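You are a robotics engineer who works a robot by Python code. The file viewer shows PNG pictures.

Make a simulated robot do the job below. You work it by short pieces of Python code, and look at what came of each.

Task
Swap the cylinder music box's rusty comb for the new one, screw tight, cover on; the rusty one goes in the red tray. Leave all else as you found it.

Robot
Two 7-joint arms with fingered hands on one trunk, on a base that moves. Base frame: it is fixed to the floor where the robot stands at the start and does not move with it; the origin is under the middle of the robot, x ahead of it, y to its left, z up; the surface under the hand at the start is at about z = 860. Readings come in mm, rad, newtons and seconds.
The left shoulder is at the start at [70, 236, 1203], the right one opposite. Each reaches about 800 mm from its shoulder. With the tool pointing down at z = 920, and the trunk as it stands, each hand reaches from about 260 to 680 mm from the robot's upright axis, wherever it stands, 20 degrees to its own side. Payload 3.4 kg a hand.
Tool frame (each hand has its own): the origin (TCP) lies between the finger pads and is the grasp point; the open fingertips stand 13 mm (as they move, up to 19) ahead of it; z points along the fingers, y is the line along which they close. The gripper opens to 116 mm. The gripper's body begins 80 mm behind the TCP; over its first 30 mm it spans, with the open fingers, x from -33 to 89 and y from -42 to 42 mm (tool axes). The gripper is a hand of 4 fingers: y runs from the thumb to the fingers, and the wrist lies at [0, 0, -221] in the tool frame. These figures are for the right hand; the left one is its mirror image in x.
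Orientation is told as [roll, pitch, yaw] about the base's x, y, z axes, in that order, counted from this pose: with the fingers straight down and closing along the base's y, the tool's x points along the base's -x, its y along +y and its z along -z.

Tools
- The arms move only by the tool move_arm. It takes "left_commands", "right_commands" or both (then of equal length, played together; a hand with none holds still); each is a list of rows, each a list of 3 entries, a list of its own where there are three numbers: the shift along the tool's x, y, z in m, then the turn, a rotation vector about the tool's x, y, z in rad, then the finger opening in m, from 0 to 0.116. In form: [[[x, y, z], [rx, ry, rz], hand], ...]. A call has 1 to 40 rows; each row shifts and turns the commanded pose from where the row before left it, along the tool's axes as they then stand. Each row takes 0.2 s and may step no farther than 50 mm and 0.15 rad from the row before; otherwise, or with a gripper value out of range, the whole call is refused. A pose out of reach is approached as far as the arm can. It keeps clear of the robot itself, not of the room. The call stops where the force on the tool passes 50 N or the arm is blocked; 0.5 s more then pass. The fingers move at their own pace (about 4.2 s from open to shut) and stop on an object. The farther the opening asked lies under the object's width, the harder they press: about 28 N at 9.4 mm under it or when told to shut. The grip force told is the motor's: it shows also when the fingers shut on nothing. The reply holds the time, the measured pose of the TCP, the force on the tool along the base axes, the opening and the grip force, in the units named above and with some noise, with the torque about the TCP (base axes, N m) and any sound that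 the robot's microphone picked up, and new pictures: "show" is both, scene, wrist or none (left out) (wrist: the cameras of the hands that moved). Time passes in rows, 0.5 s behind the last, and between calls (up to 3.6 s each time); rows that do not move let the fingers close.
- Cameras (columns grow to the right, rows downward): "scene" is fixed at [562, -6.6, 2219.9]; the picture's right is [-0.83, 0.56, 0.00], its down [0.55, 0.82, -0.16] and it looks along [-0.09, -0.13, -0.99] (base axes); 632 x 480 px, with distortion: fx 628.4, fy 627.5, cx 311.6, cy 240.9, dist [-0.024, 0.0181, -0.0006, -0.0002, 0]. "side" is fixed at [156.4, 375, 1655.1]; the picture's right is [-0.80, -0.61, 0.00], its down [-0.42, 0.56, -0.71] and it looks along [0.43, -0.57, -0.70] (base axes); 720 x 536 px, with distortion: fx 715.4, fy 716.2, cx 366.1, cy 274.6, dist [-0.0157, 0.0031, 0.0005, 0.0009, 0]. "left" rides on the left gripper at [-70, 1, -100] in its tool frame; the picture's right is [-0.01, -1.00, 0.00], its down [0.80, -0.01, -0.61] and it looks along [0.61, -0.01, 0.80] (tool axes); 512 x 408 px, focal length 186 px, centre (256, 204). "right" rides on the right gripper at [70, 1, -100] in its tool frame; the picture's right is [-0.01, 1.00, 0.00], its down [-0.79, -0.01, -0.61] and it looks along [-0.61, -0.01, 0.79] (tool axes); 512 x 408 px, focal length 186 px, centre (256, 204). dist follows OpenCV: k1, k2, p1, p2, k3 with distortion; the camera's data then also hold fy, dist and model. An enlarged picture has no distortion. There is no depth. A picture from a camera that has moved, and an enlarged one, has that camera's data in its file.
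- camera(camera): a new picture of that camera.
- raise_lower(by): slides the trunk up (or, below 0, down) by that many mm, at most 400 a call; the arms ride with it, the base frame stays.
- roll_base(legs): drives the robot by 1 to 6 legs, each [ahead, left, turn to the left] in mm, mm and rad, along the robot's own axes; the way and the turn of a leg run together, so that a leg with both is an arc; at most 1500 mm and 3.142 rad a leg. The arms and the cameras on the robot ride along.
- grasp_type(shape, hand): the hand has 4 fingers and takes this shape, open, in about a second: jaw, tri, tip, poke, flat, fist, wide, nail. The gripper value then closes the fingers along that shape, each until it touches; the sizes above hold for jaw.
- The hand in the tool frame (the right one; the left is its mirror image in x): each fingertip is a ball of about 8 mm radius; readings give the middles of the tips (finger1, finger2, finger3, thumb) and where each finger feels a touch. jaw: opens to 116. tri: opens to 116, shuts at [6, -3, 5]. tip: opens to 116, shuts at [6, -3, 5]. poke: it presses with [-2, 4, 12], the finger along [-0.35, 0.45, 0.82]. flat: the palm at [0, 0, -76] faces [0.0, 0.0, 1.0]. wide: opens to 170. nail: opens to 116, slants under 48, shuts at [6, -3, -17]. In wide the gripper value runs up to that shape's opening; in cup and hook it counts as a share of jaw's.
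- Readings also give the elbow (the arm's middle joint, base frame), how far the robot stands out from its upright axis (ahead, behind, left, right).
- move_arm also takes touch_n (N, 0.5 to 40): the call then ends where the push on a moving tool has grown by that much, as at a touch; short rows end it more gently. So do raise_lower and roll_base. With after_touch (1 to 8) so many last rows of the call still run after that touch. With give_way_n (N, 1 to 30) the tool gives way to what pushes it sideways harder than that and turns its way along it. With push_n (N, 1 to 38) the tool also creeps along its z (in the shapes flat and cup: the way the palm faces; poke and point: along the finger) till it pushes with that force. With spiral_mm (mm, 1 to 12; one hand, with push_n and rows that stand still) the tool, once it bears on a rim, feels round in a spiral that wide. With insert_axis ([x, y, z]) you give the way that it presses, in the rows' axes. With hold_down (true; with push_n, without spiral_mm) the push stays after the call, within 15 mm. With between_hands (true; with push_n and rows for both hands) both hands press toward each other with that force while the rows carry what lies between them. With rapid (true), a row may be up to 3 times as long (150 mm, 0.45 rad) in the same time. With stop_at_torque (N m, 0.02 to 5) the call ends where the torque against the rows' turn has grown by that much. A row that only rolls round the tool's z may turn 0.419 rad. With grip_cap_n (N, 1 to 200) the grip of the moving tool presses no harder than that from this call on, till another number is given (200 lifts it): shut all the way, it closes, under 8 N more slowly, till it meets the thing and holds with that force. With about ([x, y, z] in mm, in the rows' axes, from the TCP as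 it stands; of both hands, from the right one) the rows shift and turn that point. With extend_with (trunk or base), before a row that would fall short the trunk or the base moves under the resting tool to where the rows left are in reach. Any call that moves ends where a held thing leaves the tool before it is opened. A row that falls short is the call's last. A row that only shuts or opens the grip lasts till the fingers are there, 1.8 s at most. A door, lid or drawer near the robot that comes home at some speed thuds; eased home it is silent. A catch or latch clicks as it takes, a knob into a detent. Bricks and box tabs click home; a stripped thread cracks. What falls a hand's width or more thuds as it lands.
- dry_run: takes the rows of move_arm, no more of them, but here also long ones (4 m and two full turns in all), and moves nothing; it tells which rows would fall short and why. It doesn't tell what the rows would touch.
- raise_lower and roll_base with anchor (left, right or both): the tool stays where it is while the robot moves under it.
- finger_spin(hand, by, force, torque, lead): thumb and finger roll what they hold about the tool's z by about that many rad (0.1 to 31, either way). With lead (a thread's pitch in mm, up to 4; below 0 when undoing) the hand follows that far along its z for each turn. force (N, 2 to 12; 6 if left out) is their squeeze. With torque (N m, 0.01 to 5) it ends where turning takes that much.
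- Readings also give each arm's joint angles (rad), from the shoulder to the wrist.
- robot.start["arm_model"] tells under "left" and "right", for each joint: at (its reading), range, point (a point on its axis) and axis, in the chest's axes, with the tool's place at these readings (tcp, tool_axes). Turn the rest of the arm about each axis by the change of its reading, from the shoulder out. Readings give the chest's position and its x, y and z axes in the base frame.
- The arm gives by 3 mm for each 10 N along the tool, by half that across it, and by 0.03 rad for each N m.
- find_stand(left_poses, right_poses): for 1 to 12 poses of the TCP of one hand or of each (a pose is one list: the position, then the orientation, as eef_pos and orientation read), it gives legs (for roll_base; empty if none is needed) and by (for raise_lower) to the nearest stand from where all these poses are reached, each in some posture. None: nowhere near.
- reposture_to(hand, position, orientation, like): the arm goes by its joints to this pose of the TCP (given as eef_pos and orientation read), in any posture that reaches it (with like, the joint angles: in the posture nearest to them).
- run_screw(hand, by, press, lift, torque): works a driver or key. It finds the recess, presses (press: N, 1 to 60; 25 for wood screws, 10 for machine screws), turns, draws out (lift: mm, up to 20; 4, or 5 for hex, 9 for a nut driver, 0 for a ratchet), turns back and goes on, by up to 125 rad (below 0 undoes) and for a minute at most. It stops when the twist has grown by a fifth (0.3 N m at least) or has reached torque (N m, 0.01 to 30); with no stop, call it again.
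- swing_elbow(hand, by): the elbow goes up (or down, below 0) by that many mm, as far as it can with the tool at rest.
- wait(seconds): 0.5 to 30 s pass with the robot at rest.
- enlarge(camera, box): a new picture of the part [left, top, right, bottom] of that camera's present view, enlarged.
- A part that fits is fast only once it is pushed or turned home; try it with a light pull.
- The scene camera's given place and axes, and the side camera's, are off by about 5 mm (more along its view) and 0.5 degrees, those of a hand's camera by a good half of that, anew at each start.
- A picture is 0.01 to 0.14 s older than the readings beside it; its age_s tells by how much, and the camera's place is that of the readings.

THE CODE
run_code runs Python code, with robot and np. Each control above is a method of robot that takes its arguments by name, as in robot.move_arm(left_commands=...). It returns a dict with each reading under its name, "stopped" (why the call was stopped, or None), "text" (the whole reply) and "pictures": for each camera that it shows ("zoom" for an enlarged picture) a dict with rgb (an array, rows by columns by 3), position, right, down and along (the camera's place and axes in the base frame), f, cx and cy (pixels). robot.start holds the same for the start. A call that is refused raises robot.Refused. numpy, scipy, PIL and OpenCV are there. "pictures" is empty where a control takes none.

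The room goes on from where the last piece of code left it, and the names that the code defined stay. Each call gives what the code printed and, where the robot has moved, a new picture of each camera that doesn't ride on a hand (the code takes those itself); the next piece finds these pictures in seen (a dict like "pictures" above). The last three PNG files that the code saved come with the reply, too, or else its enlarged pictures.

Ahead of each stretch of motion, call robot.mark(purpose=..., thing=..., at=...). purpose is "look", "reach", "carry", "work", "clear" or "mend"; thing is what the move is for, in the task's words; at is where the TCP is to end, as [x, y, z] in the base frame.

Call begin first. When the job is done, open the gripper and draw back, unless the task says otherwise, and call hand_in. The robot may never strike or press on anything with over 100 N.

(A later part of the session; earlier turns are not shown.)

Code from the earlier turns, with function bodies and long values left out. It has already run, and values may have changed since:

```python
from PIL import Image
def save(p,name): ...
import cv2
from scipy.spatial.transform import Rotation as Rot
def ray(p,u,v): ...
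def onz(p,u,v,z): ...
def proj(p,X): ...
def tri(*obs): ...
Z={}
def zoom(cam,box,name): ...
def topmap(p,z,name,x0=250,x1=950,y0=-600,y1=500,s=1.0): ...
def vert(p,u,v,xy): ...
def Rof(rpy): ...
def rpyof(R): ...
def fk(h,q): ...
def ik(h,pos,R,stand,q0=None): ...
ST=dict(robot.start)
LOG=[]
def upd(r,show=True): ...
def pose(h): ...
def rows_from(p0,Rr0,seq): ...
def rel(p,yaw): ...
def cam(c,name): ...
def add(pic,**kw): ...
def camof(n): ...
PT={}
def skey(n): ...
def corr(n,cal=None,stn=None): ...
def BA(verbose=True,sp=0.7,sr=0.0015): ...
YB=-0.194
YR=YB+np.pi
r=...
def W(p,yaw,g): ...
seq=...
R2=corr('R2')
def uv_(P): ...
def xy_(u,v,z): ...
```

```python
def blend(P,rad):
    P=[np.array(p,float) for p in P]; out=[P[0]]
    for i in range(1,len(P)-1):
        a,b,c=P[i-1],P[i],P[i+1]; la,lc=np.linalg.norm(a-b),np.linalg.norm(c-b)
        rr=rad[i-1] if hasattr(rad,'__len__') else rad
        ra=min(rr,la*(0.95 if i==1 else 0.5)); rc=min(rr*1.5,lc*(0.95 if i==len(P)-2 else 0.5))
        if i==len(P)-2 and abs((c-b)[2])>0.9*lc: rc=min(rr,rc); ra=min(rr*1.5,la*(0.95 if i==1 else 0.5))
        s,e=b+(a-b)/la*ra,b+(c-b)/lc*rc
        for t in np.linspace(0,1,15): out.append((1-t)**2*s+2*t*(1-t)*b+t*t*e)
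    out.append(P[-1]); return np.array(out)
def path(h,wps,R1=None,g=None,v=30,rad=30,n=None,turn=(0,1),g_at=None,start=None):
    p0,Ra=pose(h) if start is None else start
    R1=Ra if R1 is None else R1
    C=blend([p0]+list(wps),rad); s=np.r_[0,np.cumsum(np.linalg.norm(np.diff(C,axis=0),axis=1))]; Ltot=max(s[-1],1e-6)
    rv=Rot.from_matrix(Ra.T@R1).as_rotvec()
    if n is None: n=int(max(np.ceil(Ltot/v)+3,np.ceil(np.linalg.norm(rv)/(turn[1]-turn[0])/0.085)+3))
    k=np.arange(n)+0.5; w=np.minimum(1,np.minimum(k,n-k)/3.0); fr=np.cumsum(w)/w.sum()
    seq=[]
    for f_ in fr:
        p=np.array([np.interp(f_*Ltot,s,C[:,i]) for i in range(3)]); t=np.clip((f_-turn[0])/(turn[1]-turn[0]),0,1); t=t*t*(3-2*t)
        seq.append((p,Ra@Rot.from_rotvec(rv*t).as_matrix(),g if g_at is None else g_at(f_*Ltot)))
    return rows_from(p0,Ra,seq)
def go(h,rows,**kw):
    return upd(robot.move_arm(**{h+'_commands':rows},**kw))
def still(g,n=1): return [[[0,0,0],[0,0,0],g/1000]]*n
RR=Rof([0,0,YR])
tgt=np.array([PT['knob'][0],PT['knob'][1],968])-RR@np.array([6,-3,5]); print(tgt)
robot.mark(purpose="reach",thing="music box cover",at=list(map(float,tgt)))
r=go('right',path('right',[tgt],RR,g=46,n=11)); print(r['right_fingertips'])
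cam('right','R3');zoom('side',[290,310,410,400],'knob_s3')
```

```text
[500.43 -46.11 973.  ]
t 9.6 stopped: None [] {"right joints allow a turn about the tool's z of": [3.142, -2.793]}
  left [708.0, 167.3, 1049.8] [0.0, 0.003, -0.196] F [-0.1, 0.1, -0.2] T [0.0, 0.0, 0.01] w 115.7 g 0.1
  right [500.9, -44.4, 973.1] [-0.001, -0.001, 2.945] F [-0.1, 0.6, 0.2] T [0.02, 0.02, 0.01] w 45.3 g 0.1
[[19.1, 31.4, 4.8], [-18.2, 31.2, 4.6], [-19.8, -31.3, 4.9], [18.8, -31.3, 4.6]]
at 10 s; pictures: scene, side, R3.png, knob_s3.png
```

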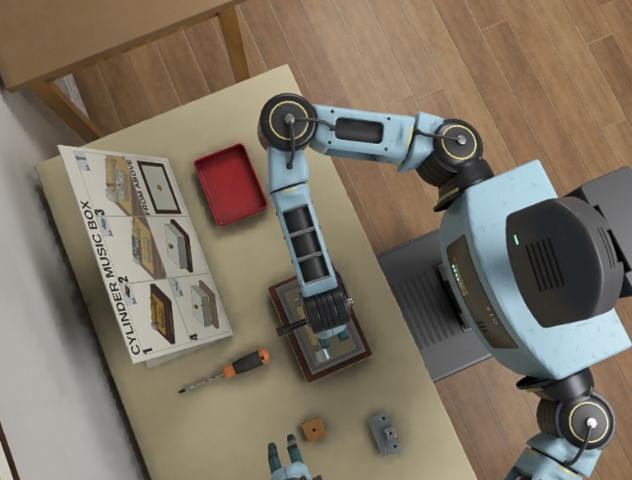

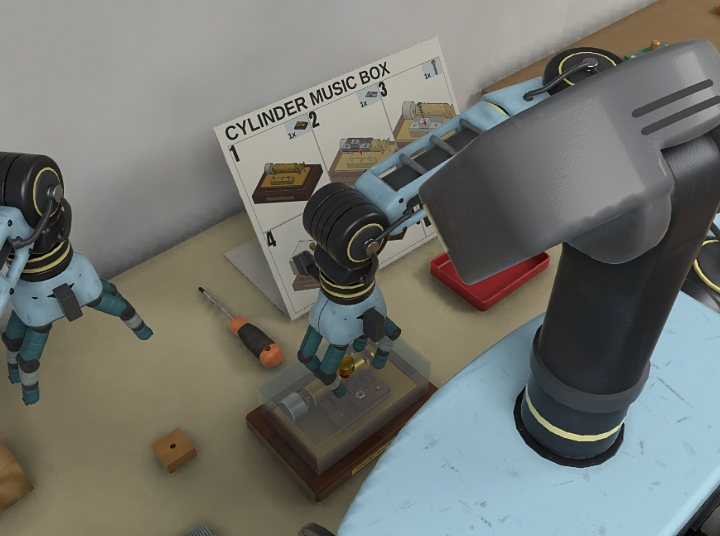

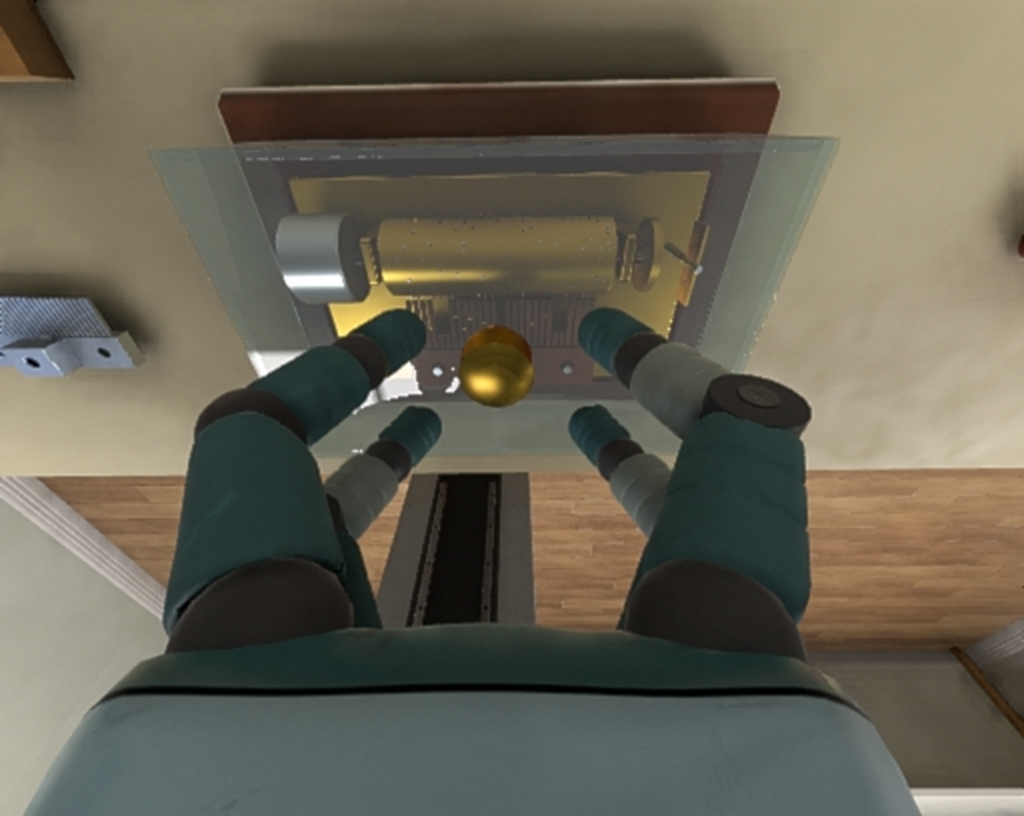

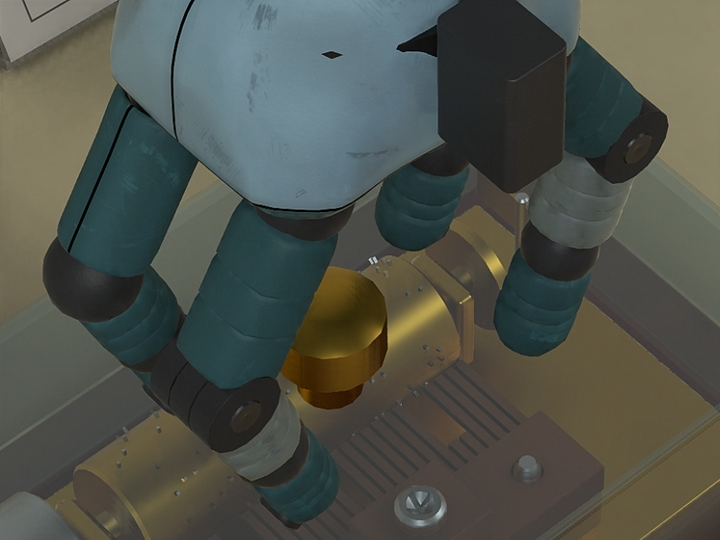

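```python
CT={'left':[],'right':[]}
def regcam(h,p,log):
    Rt=Rof(log[h+'_orientation']); pt=np.array(log[h+'_eef_pos']); M=np.array([p['right'],p['down'],p['along']]).T
    CT[h].append((Rt.T@(p['position']-pt),Rt.T@M))
regcam('left',Z['box_l0'],robot.start);regcam('right',Z['box_r0'],robot.start)
regcam('left',Z['L1'],LOG[0]);regcam('right',Z['R1'],LOG[0]);regcam('right',Z['R2'],LOG[2]);regcam('right',Z['R3'],LOG[3])
regcam('left',robot.camera(camera='left')['pictures']['left'],LOG[3])
for h in CT:
    for t,M in CT[h]: print(h,t,Rot.from_matrix(M).as_rotvec()*1000)
zoom('right',[180,135,325,235],'knob_r3')
C=corr('knob_r3'); p,Rt=pose('right')
im=C['rgb'].copy()
for ft in ST['right_fingertips']:
    X=p+Rt@np.array(ft); uv=proj(C,X); cv2.circle(im,tuple(int(round(a)) for a in uv),int(8*C['f']/((X-C['position'])@C['along'])),(255,255,0),1)
cv2.circle(im,tuple(int(round(a)) for a in proj(C,PT['knob'])),2,(255,0,0),-1)
Image.fromarray(im).resize((1024,816)).save('a.png')
```

```text
left [ -69.4     1.1  -100.97] [ -508.23   513.2  -1518.87]
left [ -70.42    0.95 -100.85] [ -508.92   514.07 -1516.94]
left [ -69.79   -0.25 -101.31] [ -508.43   512.25 -1520.62]
right [ 72.7    2.1  -99.38] [-509.56 -515.67 1517.11]
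right [  70.62   -1.69 -100.49] [-509.55 -509.55 1517.24]
right [  69.28    1.17 -100.07] [-507.31 -514.77 1516.89]
right [ 69.66   2.02 -98.97] [-508.7  -512.84 1517.78]
at 10 s; pictures: knob_r3.png, a.png
```

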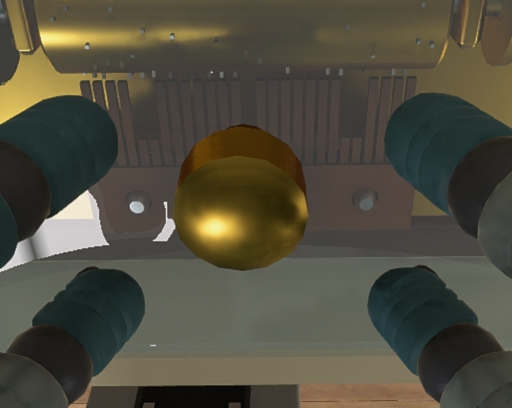

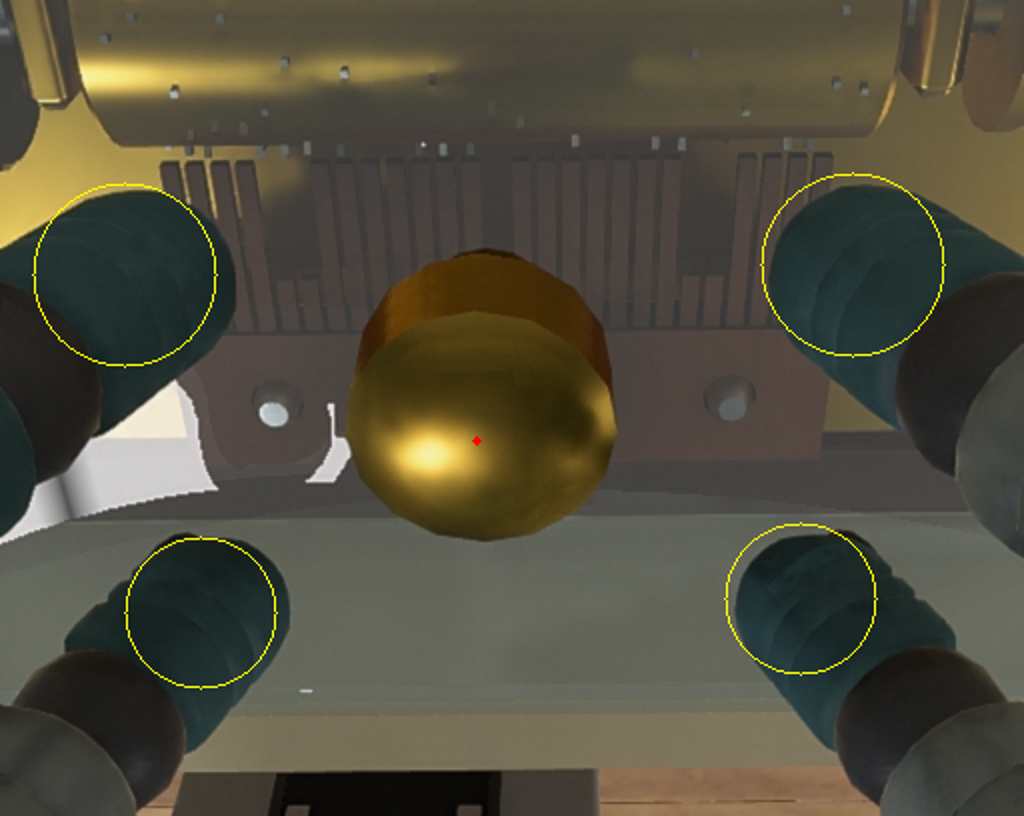

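```python
p=robot.camera(camera='left')['pictures']['left']
print(p['position'],p['along']*1000,p['right']*1000); p=Z['L1']; print(p['position'],p['along']*1000,p['right']*1000)
add('knob_r3',pinL=(136,206.5),pinR=(366,204),ocNR=(411,229))
BA(['knob','screw','pinL','pinR','nC','sH','sNRb'])
CP={'left':np.array([-70,1,-100.]),'right':np.array([70,1,-100.])}
CM={h:Rot.from_matrix(np.array([M for t,M in CT[h]])).mean().as_matrix() for h in CT}
def tool_from_pic(h,p):
    M=np.array([p['right'],p['down'],p['along']]).T; Rt=Rot.from_matrix(M@CM[h].T).as_matrix(); return p['position']-Rt@CP[h],Rt
for n in ['box_r0','R1','R2','R3','box_l0','L1']:
    p,Rt=tool_from_pic(camof(n),Z[n]); print(n,p,rpyof(Rt)*1000)
```

```text
[ 776.7  153.4 1150.9] [-597.8  113.  -793.7] [-184.2 -982.9   -1.1]
[ 778.3  154.7 1149.6] [-601.1  111.4 -791.4] [-183.1 -983.1    0.7]
rms px 0.62 []
side [ 0.87 -1.19 -3.14] [ 2.98  0.37 -0.3 ] +- [2.77 3.1  3.21]
scene [-0.21 -1.95  1.7 ] [13.64  6.6   7.31] +- [3.92 3.96 4.48]
left [-1.03  1.5   4.08] [ 1.16 -1.31  1.28] +- [1.42 1.62 1.81]
right [2.74 1.41 0.3 ] [ 1.09 -1.39  0.64] +- [0.58 1.36 1.68]
left [ 596.1  172.  1151.7] [-0.13  0.24 -0.42] [ 0.3  -0.32 -0.33]
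left [ 778.3  154.7 1149.6] [-0.1  -0.15  0.33] [-0.22  0.26  0.17]
right [ 287.5 -198.3 1217.2] [ 0.12 -0.46  0.14] [-0.4  -0.25  0.22]
right [ 404.8 -152.1 1216.7] [0.12 0.54 0.15] [ 0.15  0.15 -0.69]
right [ 568.2  -62.2 1143.9] [ 0.42 -0.46 -0.17] [-0.56 -0.31  0.41]
right [ 568.9  -60.1 1072. ] [-0.39  0.33 -0.07] [ 0.31  0.18 -0.07]
knob [507.11 -44.53 975.27] [0.49 0.51 2.22]
screw [479.57 -39.14 939.22] [0.5  0.52 2.29]
pinL [485.21  -9.67 926.44] [0.52 0.59 2.3 ]
pinR [473.64 -68.57 926.28] [0.47 0.47 2.3 ]
nC [517.86 224.82 891.89] [1.02 1.34 2.41]
sH [799.8  300.1  932.06] [1.7  1.87 2.37]
sNRb [744.54 270.84 862.54] [1.52 1.67 2.51]
box_r0 [ 357.4  -199.23 1117.13] [ 1.07  0.95 -0.57]
R1 [ 472.87 -166.25 1116.36] [   1.52    4.81 -192.77]
R2 [ 499.7   -47.22 1043.98] [  -2.91   -1.09 2944.72]
R3 [500.4  -45.34 972.05] [  -0.68   -0.67 2944.63]
box_l0 [ 526.02  171.08 1051.76] [0.82 0.82 0.09]
L1 [ 708.81  167.21 1050.02] [  -0.85    5.97 -193.49]
at 10 s; pictures: none, as the robot has not moved
```

```python
EST={'right':(np.array([500.6,-45.3,972.8]),Rof([-0.001,-0.001,2.945])),'left':(np.array([708.1,167.1,1049.9]),Rof([0,0.003,-0.195]))}
def pose(h): return EST[h][0].copy(),EST[h][1].copy()
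def meas(h):
    p1,R1=np.array(ST[h+'_eef_pos'],float),Rof(ST[h+'_orientation'])
    p2,R2_=tool_from_pic(h,robot.camera(camera=h)['pictures'][h])
    return (p1+p2)/2,Rot.from_matrix(np.array([R1,R2_])).mean().as_matrix()
def fuse(h,k):
    p,R=EST[h]; pm,Rm=meas(h); d=pm-p; rv=Rot.from_matrix(Rm@R.T).as_rotvec()
    EST[h]=(p+k*d,Rot.from_rotvec(k*rv).as_matrix()@R); print('  est',h,EST[h][0],(rpyof(EST[h][1])*1000).round(1),'resid',d,(rv*1000).round(1))
def adv(h,rows):
    p,R=EST[h]
    for s,rv,g in rows: p=p+R@np.array(s)*1000; R=R@Rot.from_rotvec(rv).as_matrix()
    EST[h]=(p,R)
def go2(cmds,k=0.4,**kw):
    r=upd(robot.move_arm(**{h+'_commands':rows for h,rows in cmds.items()},**kw))
    for h,rows in cmds.items():
        adv(h,rows); fuse(h,1.0 if (r['stopped'] or 'push_n' in kw or 'give_way_n' in kw) else k); print('  tips',r[h+'_fingertips'])
    return r
def go(h,rows,**kw): return go2({h:rows},**kw)
tgt=np.array([PT['knob'][0],PT['knob'][1],968])-RR@np.array([19,0,5]); print(tgt)
robot.mark(purpose="reach",thing="music box cover",at=list(map(float,tgt)))
r=go('right',path('right',[tgt],RR,g=32,n=4))
zoom('right',[180,115,325,230],'knob_r4')
```

```text
[488.46 -40.86 973.  ]
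t 10.8 stopped: None [] {"right joints allow a turn about the tool's z of": [3.491, -2.793]}
  left [708.1, 167.3, 1049.7] [0.0, 0.003, -0.196] F [0.3, -0.3, -0.1] T [-0.01, -0.02, 0.0] w 115.7 g 0.0
  right [488.8, -41.7, 974.1] [-0.001, -0.002, 2.954] F [0.0, -1.0, 0.0] T [0.01, -0.04, -0.02] w 32.7 g 0.1
  est right [488.64 -41.02 973.27] [  -0.6   -0.5 2950. ] resid [ 0.44 -0.38  0.67] [1.7 1.  6. ]
  tips [[19.2, 22.8, 3.7], [-18.9, 23.5, 3.2], [-18.9, -23.3, 4.5], [18.7, -24.3, 4.3]]
at 11 s; pictures: scene, side, knob_r4.png
```

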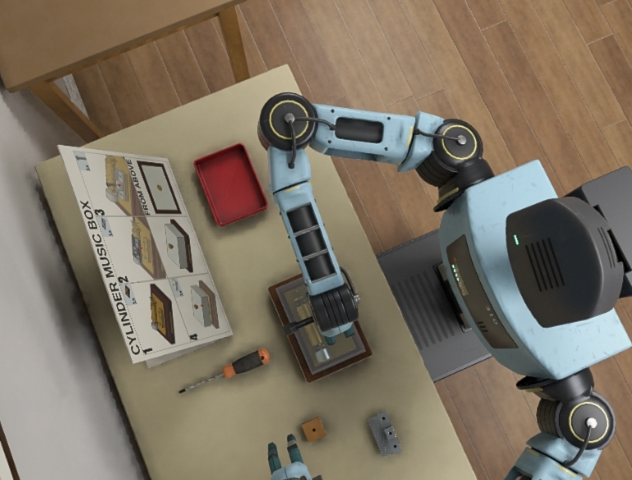

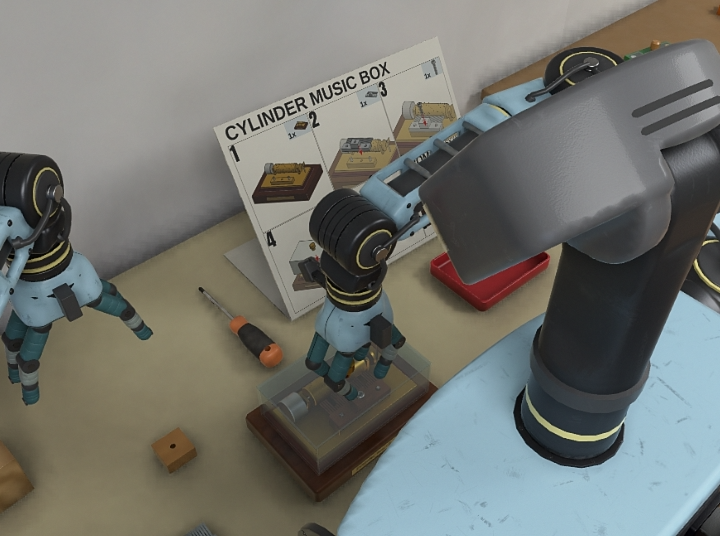

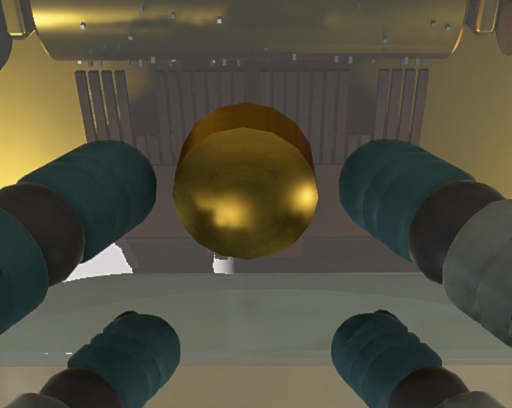

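```python
zoom('right',[40,60,460,260],'cov_r4');zoom('scene',[240,250,400,390],'cov_t4')
r=go('right',still(14,3),grip_cap_n=22); print(r['text'])
COVER_GRIP=pose('right')
zoom('right',[180,115,325,230],'knob_r5');zoom('right',[40,60,460,260],'cov_r5')
```

```text
t 12.7 stopped: None [] {'right_mean force': [0.06, 0.04, 0.09], 'left_mean force': [0.07, -0.16, 0.04], 'right_touch': [[19.6, 12.0, 3.4], None, None, [18.5, -13.4, 3.9]], "right joints allow a turn about the tool's z of": [3.491, -2.793]}
  left [708.1, 167.3, 1049.8] [0.0, 0.003, -0.196] F [-0.3, 0.5, 0.0] T [-0.03, -0.01, 0.0] w 115.7 g 0.1
  right [487.9, -41.1, 971.6] [-0.002, -0.005, 2.957] F [0.8, 0.2, 0.4] T [0.03, 0.02, -0.01] w 19.0 g 15.7
  est right [488.47 -40.66 972.8 ] [  -0.9   -2.1 2952. ] resid [-0.41  0.89 -1.18] [1.5 3.7 5.1]
  tips [[19.0, 16.4, 3.7], [-18.4, 5.5, -0.1], [-18.4, -5.3, 0.0], [18.9, -17.6, 3.8]]
t: 12.7
left_eef_pos: [708.1, 167.3, 1049.8]
left_orientation: [0.0, 0.003, -0.196]
left_ft_force: [-0.3, 0.5, 0.0]
left_mean force: [0.07, -0.16, 0.04]
left_torque: [-0.03, -0.01, 0.0]
left_gripper_width: 115.7
left_grasp_force: 0.1
left_shape: jaw
left_fingertips: [[-18.9, 66.0, 4.6], [18.9, 65.3, 5.2], [18.7, -65.4, 4.9], [-18.6, -66.1, 4.6]]
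left_joint angles: [1.576, 0.639, -1.358, 1.494, -1.585, 1.785, -0.716]
left_elbow: [529.7, 411.7, 1208.9]
right_eef_pos: [487.9, -41.1, 971.6]
right_orientation: [-0.002, -0.005, 2.957]
right_ft_force: [0.8, 0.2, 0.4]
right_mean force: [0.06, 0.04, 0.09]
right_torque: [0.03, 0.02, -0.01]
right_gripper_width: 19.0
right_grasp_force: 15.7
right_shape: tri
right_fingertips: [[19.0, 16.4, 3.7], [-18.4, 5.5, -0.1], [-18.4, -5.3, 0.0], [18.9, -17.6, 3.8]]
right_touch: [[19.6, 12.0, 3.4], -, -, [18.5, -13.4, 3.9]]
right_joint angles: [1.765, 0.623, -1.778, 2.166, -1.492, 1.405, -0.058]
right_elbow: [386.2, -324.9, 1245.2]
right joints allow a turn about the tool's z of: [3.491, -2.793]
trunk travel left (down, up): [-709.0, 231.0]
robot x, y, heading: [160.3, 97.9, -0.195]
stands out: [622.0, 263.0, 448.0, 437.0]
chest position: [162.6, 99.1, 1202.3]
chest axes: [[0.9813, -0.1924, -0.0032], [0.1924, 0.9813, -0.0002], [0.0031, -0.0004, 1.0]]
at 13 s; pictures: scene, side, cov_t4.png, knob_r5.png, cov_r5.png
```

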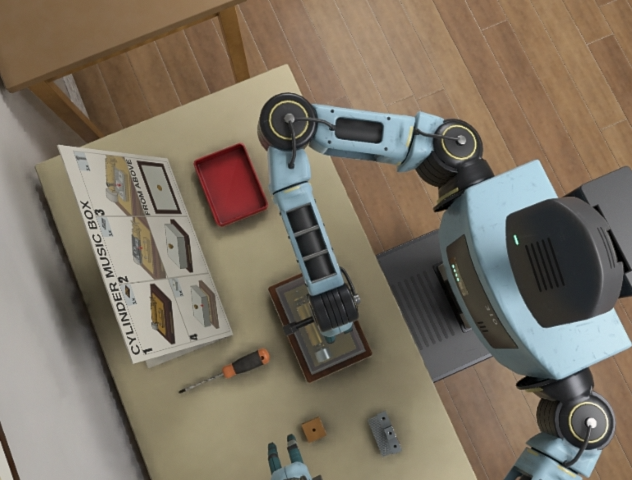

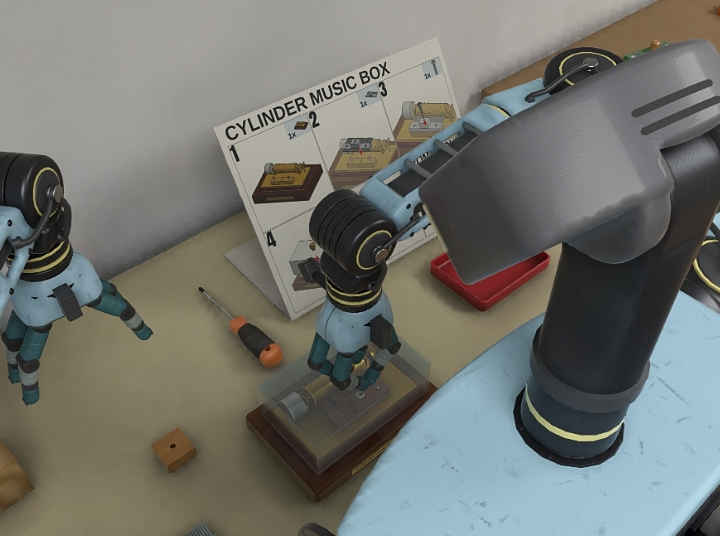

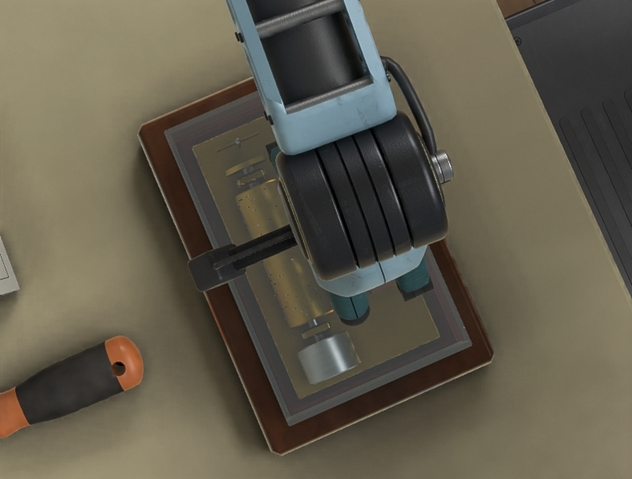

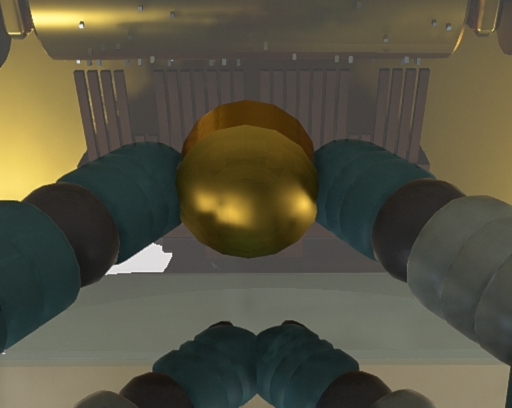

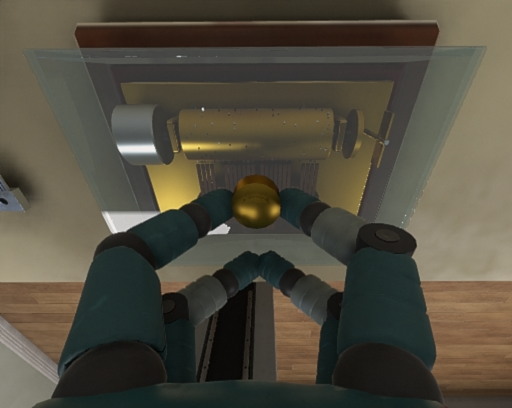

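```python
PARK=xy_(432-19,-215,950)
robot.mark(purpose="carry",thing="music box cover",at=list(map(float,PARK)))
p,Rt=pose('right')
r=go('right',path('right',[p+[0,0,82]],g=14,v=12))
zoom('right',[40,60,460,260],'cov_r6');zoom('side',[240,280,460,510],'box_s6')
```

```text
t 15.3 stopped: None [] {'right_touch': [[18.6, 12.1, 4.0], None, None, [19.2, -12.0, 4.2]], "right joints allow a turn about the tool's z of": [3.84, -2.967]}
  left [708.2, 167.2, 1049.7] [0.0, 0.003, -0.196] F [0.3, -0.2, 0.6] T [0.0, 0.01, -0.01] w 115.7 g 0.1
  right [489.7, -41.8, 1057.7] [0.001, 0.001, 2.956] F [0.6, 0.5, -1.9] T [0.03, 0.02, -0.01] w 17.7 g 10.2
  est right [ 488.9   -41.33 1055.81] [  -0.1   -0.7 2952.8] resid [ 1.07 -1.67  2.54] [-2.6 -3.1  1.9]
  tips [[19.1, 17.0, 3.8], [-18.6, 5.6, 0.6], [-20.1, -5.1, 1.0], [18.9, -17.6, 3.8]]
at 15 s; pictures: scene, side, cov_r6.png, box_s6.png
```

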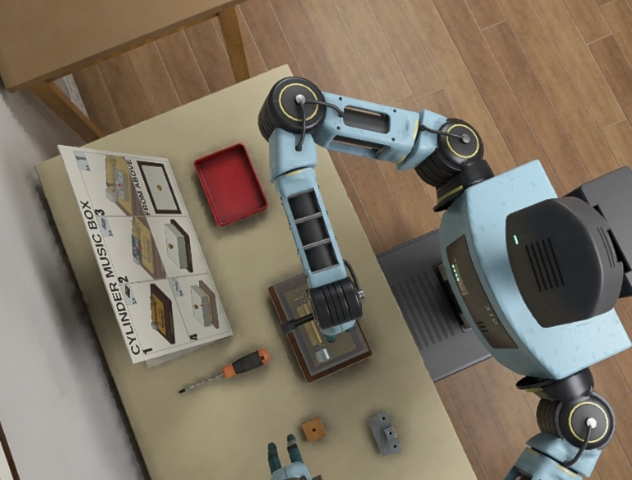

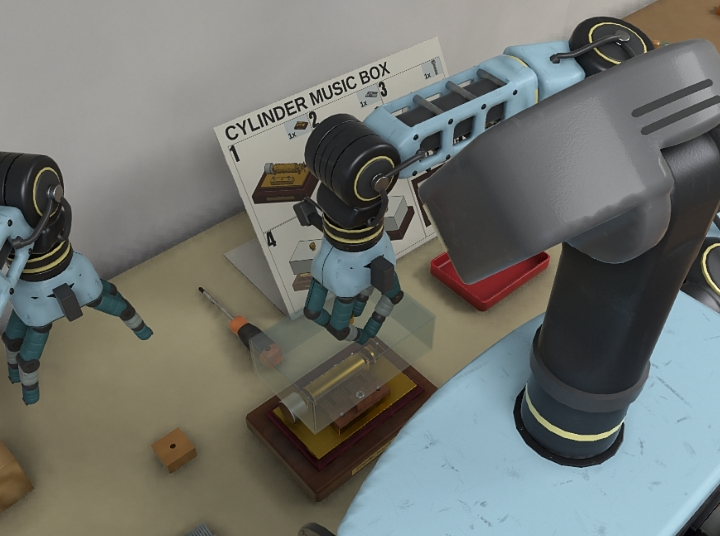

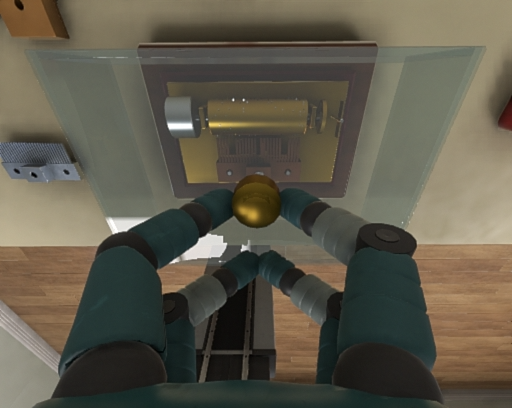

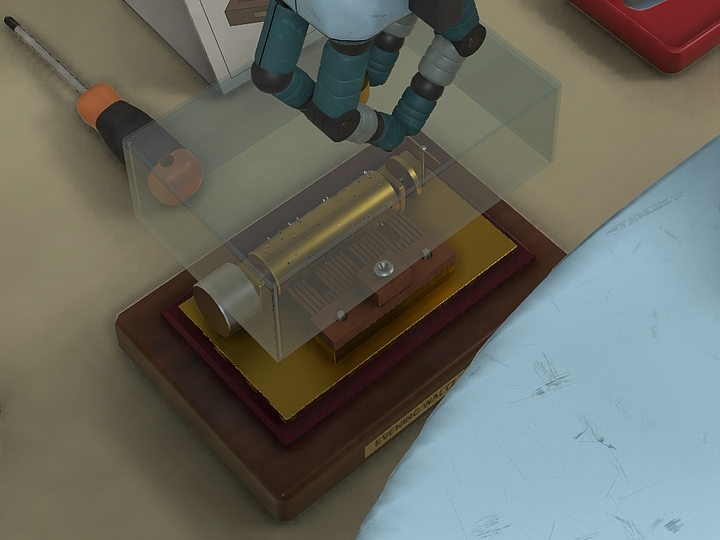

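```python
S=corr('box_s6'); a,_=vert(S,274,285,PT['cNL']); b,e=vert(S,281,361,PT['cNL']); print(a,b,e,a[2]-b[2])
COVH=a[2]-b[2]
zpark=972.8-(951.7-COVH-862.4); print(zpark)
PARK=xy_(432-19,-215,zpark)
rows=path('right',[np.r_[PARK[:2],1050],PARK+[0,0,7]],g=12,v=25,rad=45)
print(len(rows),robot.dry_run(right_commands=rows)['text'])
p,R=pose('right')
for s,rv,g in rows: p=p+R@np.array(s)*1000; print(uv_(p),end=' ')
```

```text
[ 466.9    56.51 1040.2 ] [466.75  56.37 979.64] 1.201714998430039 60.56372620448508
944.063726204485
18 every row is in reach
right fingertips at the last pose, as now bent (base frame): [[380.0, -311.0, 948.0], [344.0, -293.0, 951.0], [347.0, -281.0, 951.0], [386.0, -278.0, 948.0]]
[ 486.63   49.87 1055.73] [ 483.44   38.38 1055.48] [ 478.12   19.23 1055.07] [ 471.73   -3.75 1054.57] [ 465.34  -26.73 1054.07] [ 458.95  -49.71 1053.58] [ 452.56  -72.69 1053.08] [ 446.17  -95.67 1052.58] [ 439.78 -118.65 1052.08] [ 433.4  -141.63 1051.59] [ 427.02 -164.58 1050.39] [ 420.79 -186.96 1045.25] [ 415.5  -206.   1032.36] [ 413.08 -214.7  1010.7 ] [ 413.   -215.    986.85] [ 413.   -215.    966.97] [ 413.   -215.    955.04] [ 413.   -215.    951.06]
at 15 s; pictures: scene, side
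```

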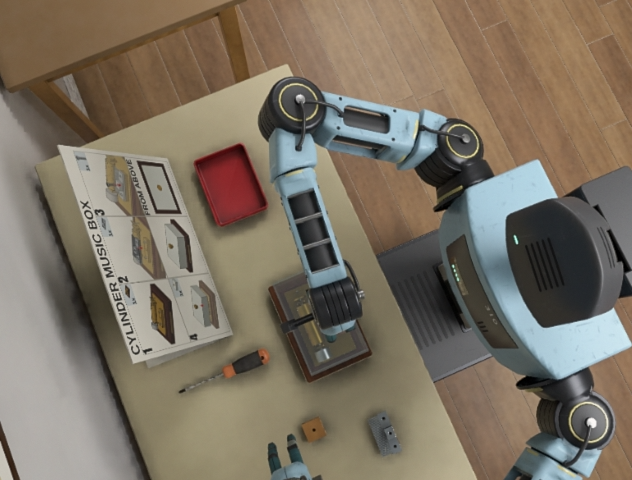

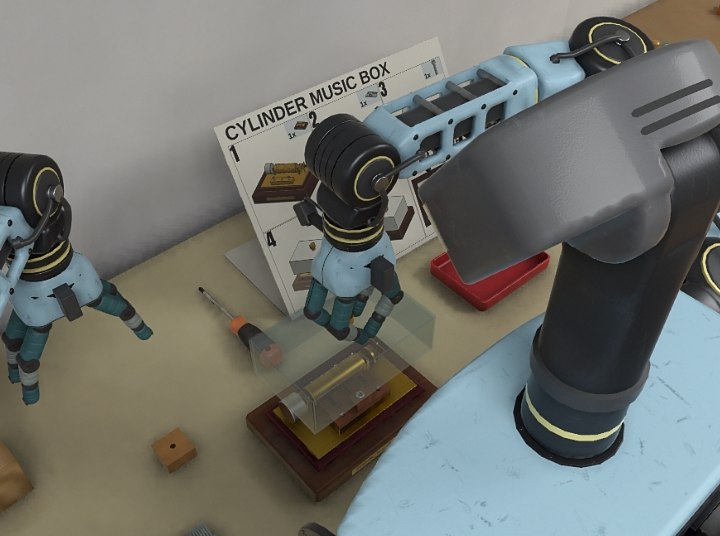

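```python
robot.mark(purpose="carry",thing="music box cover",at=list(map(float,PARK)))
r=go('right',path('right',[np.r_[PARK[:2],1050],PARK+[0,0,14]],g=11,v=25,rad=45))
if not r['stopped']:
    r=go('right',[[[0,0,0.002],[0,0,0],0.011]]*11,touch_n=3.0); print(r['right_joint angles'])
zoom('right',[40,60,460,260],'cov_r7')
```

```text
t 19.1 stopped: stopped in row 16 (right hand): the held thing left the tool; the commanded pose is now the measured one [] {'right hand out of reach, approached as far as the arm can': 'row 15 (row 15: joint 4 at its end (1 is at the shoulder); short by 12.0 mm and 0.0 rad)', 'stopped in row 16 (right hand)': 'the held thing left the tool; the commanded pose is now the measured one', "right joints allow a turn about the tool's z of": [3.84, -2.094]}
  left [706.1, 167.4, 1051.4] [0.0, 0.003, -0.196] F [-0.2, -0.4, -0.4] T [0.0, 0.03, 0.05] w 115.7 g 0.1
  right [364.5, -291.2, 1007.1] [-0.001, -0.003, 2.954] F [0.2, 0.0, -0.3] T [-0.02, -0.01, 0.03] w 11.9 g 0.1
  est right [ 364.16 -292.02 1006.53] [  -0.5   -4.  2953.7] resid [ 0.36 -1.43 48.46] [1.  3.2 0.9]
  tips [[18.2, 6.6, 2.0], [-18.7, 8.1, 1.9], [-18.8, -7.7, 1.4], [18.8, -10.9, 3.3]]
at 19 s; pictures: scene, side, cov_r7.png
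```

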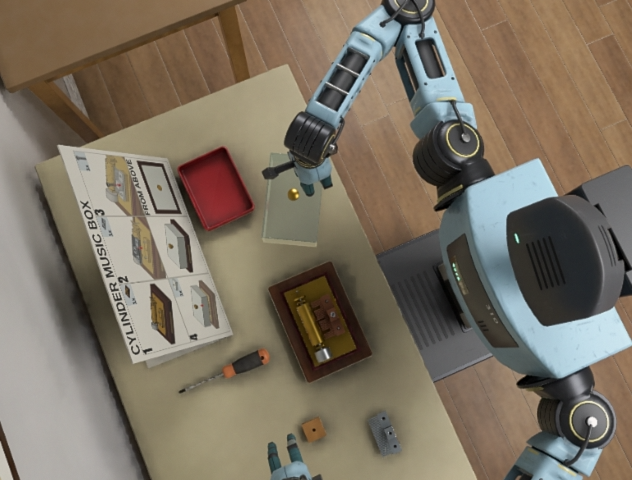

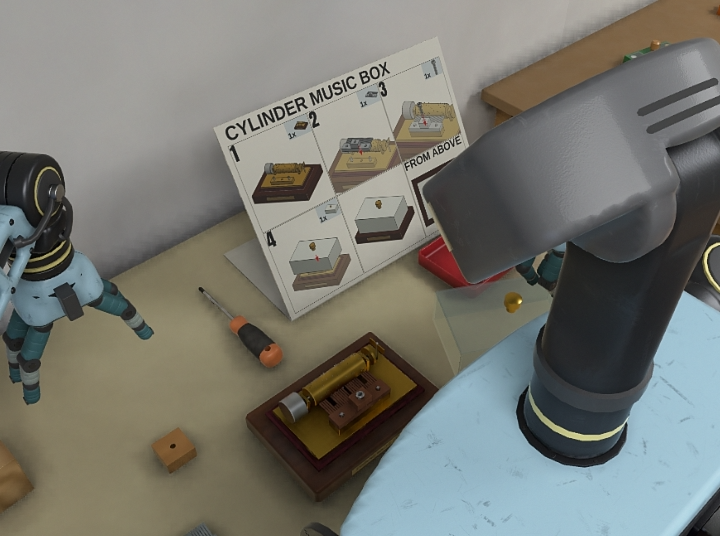

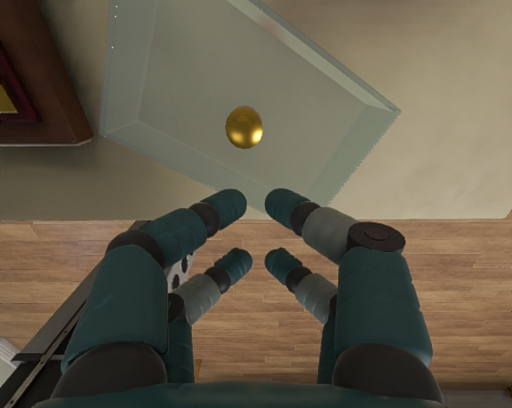

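```python
print(ST['text'])
zoom('scene',[160,130,350,275],'cov_t7');zoom('scene',[170,130,300,240],'tray_t7');cam('right','R7')
```

```text
t: 19.1
left_eef_pos: [706.1, 167.4, 1051.4]
left_orientation: [0.0, 0.003, -0.196]
left_ft_force: [-0.2, -0.4, -0.4]
left_torque: [0.0, 0.03, 0.05]
left_gripper_width: 115.7
left_grasp_force: 0.1
left_shape: jaw
left_fingertips: [[-18.9, 66.0, 4.6], [18.9, 65.3, 5.2], [18.7, -65.4, 4.9], [-18.6, -66.1, 4.6]]
left_joint angles: [1.574, 0.637, -1.36, 1.489, -1.587, 1.784, -0.719]
left_elbow: [531.6, 409.2, 1209.8]
right_eef_pos: [364.5, -291.2, 1007.1]
right_orientation: [-0.001, -0.003, 2.954]
right_ft_force: [0.2, 0.0, -0.3]
right_torque: [-0.02, -0.01, 0.03]
right_gripper_width: 11.9
right_grasp_force: 0.1
right_shape: tri
right_fingertips: [[18.2, 6.6, 2.0], [-18.7, 8.1, 1.9], [-18.8, -7.7, 1.4], [18.8, -10.9, 3.3]]
right_joint angles: [1.894, 1.861, -1.751, 2.513, -1.517, 1.723, -0.911]
right_elbow: [84.7, -401.4, 1179.5]
right hand out of reach, approached as far as the arm can: row 15 (row 15: joint 4 at its end (1 is at the shoulder); short by 12.0 mm and 0.0 rad)
right joints allow a turn about the tool's z of: [3.84, -2.094]
trunk travel left (down, up): [-710.0, 230.0]
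robot x, y, heading: [160.3, 97.9, -0.195]
stands out: [622.0, 263.0, 446.0, 574.0]
chest position: [160.8, 97.9, 1203.9]
chest axes: [[0.9813, -0.1925, -0.0022], [0.1925, 0.9813, 0.0007], [0.002, -0.0011, 1.0]]
stopped in row 16 (right hand): the held thing left the tool; the commanded pose is now the measured one
at 19 s; pictures: cov_t7.png, tray_t7.png, R7.png
```

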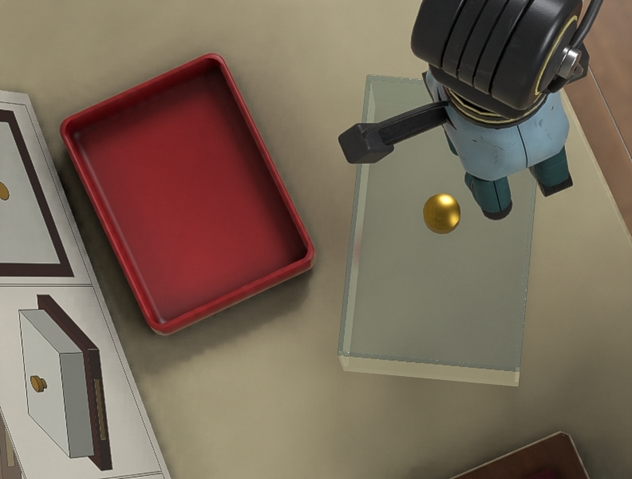

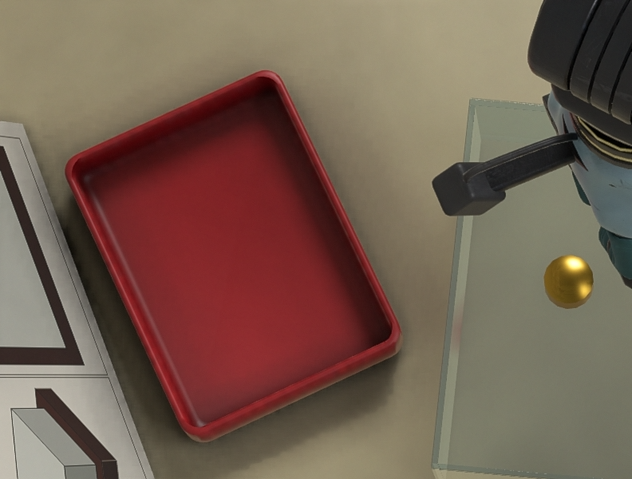

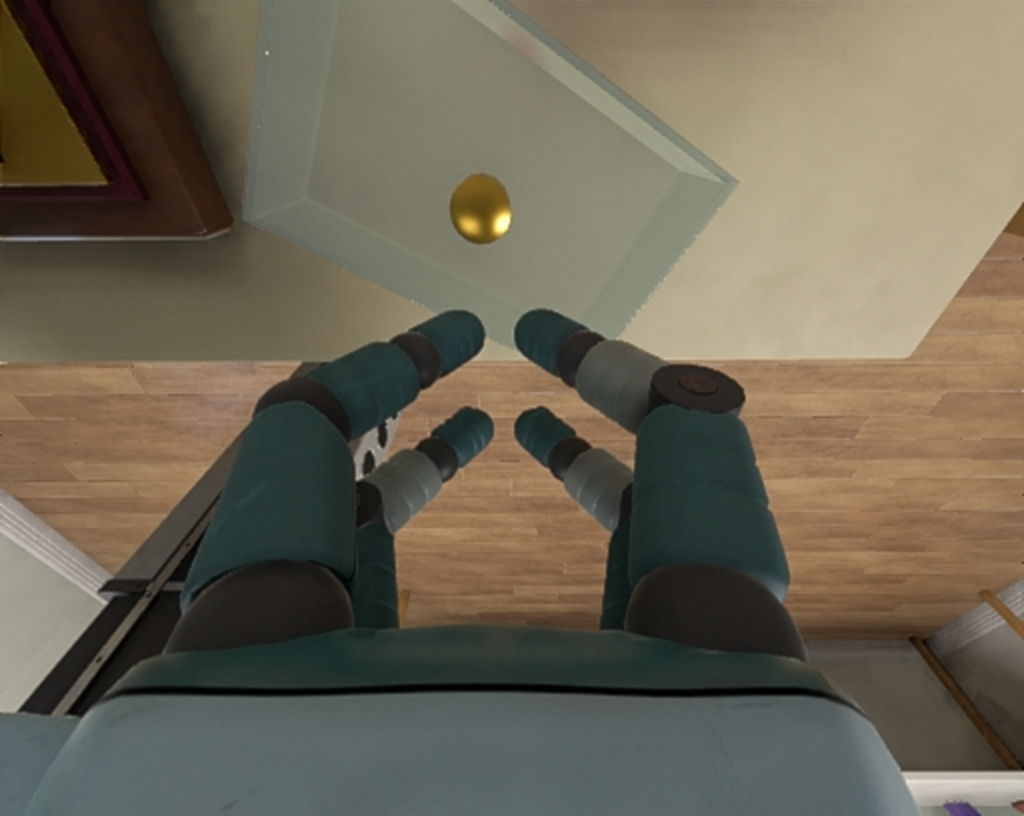

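```python
T0,T7=corr('tray_t0'),corr('tray_t7')
a=np.array([onz(T0,*uv,886) for uv in [(350,54),(135,138),(243,417),(461,330)]]); b=np.array([onz(T7,*uv,886) for uv in [(274,69),(63,164),(192,436),(403,338)]])
TRAY=b.mean(0); print('tray',a.mean(0),TRAY,np.linalg.norm(TRAY-a.mean(0)),[uv_(x) for x in b])
D0=corr('drv_r0'); top,e=vert(D0,376,365,PT['sH']); print('top',top,e)
print('nose',vert(corr('bar_r0'),140,140,PT['sH']))
print('green',tri((corr('bar_r0'),113,220),(corr('bar_l1'),260,206)))
rows=path('left',[[715,180,1128],[800,300,1128]],Rof([0,0,-0.09]),g=70,v=25,rad=40)
print(len(rows),robot.dry_run(left_commands=rows)['text'])
p,R=pose('left')
for s,rv,g in rows: p=p+R@np.array(s)*1000;R=R@Rot.from_rotvec(rv).as_matrix(); print(p,end=' ')
zoom('side',[300,340,420,430],'box_s7');zoom('scene',[268,275,374,355],'box_t7')
```

```text
tray [ 498.71 -400.74  886.  ] [ 530.24 -411.54  886.  ] 33.32654226692877 [array([ 545.09, -381.75,  886.  ]), array([ 661.81, -377.18,  886.  ]), array([ 653.48, -221.28,  886.  ]), array([ 538.14, -226.18,  886.  ])]
top [ 799.26  300.65 1088.26] 0.7755678153155272
nose (array([799.74, 300.17, 952.74]), np.float64(0.09446710811163257))
green (array([798.07, 280.15, 970.95]), [0.43, 0.43])
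12 every row is in reach
left fingertips at the last pose, as now bent (base frame): [[822.0, 365.0, 1125.0], [785.0, 368.0, 1125.0], [773.0, 237.0, 1125.0], [811.0, 233.0, 1125.0]]
[ 708.44  167.74 1053.76] [ 709.46  169.65 1065.33] [ 711.17  172.84 1084.63] [ 715.49  179.82 1106.45] [ 725.78  194.93 1120.84] [ 738.79  213.53 1126.81] [ 752.35  232.73 1128.  ] [ 765.96  251.95 1128.  ] [ 779.58  271.17 1128.  ] [ 790.92  287.19 1128.  ] [ 797.73  296.8  1128.  ] [ 800.  300. 1128.]
at 19 s; pictures: scene, side, box_s7.png, box_t7.png
```

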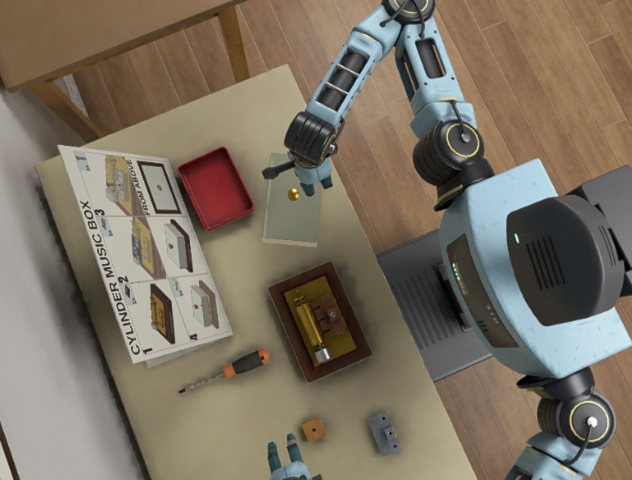

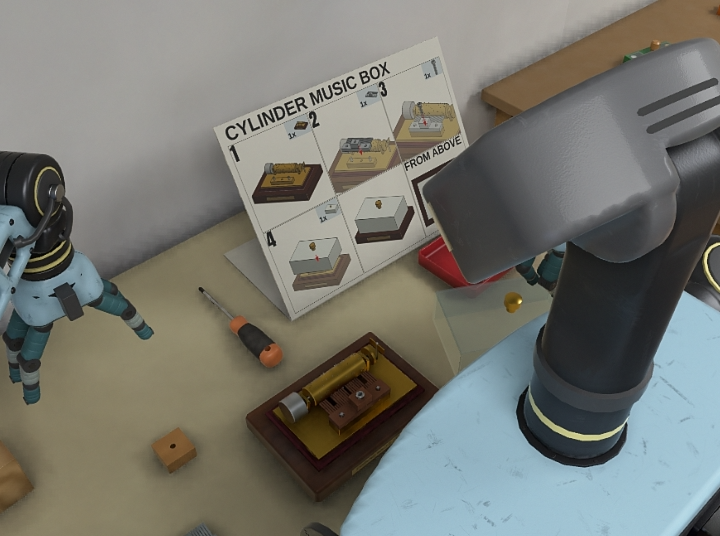

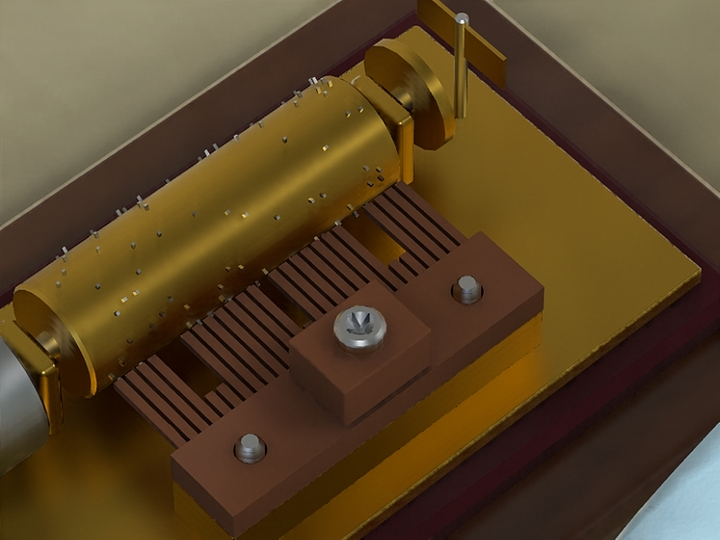

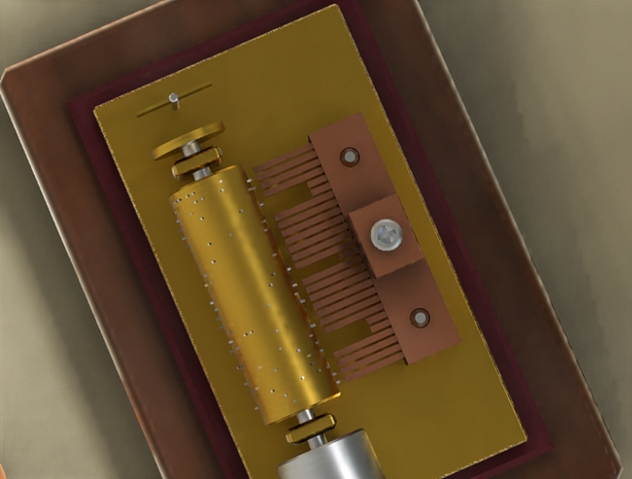

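```python
robot.mark(purpose="reach",thing="electric screwdriver",at=[800,300,1035])
r=go('left',path('left',[[715,180,1125],[800,300,1122]],Rof([0,0,-0.09]),g=66,v=25,rad=40))
cam('left','L8');zoom('left',[176,90,336,250],'drv_l8');zoom('side',[0,200,200,400],'hand_s8')
```

```text
t 23.0 stopped: None [] {"left joints allow a turn about the tool's z of": [1.745, -4.189]}
  left [796.2, 298.8, 1122.2] [0.003, 0.0, -0.088] F [-0.1, -0.3, 0.7] T [0.0, 0.03, 0.01] w 66.8 g 0.0
  right [364.3, -291.0, 1007.3] [0.001, -0.003, 2.953] F [0.1, -0.2, -0.3] T [0.0, -0.02, 0.01] w 11.1 g 0.1
  est left [ 798.67  299.67 1122.23] [  0.9   0.1 -89.4] resid [-3.33 -0.82  0.57] [2.2 0.1 1.5]
  tips [[-19.4, 40.1, 4.9], [18.9, 41.0, 5.6], [18.6, -40.3, 4.9], [-19.3, -40.8, 5.2]]
at 23 s; pictures: scene, side, L8.png, drv_l8.png, hand_s8.png
```

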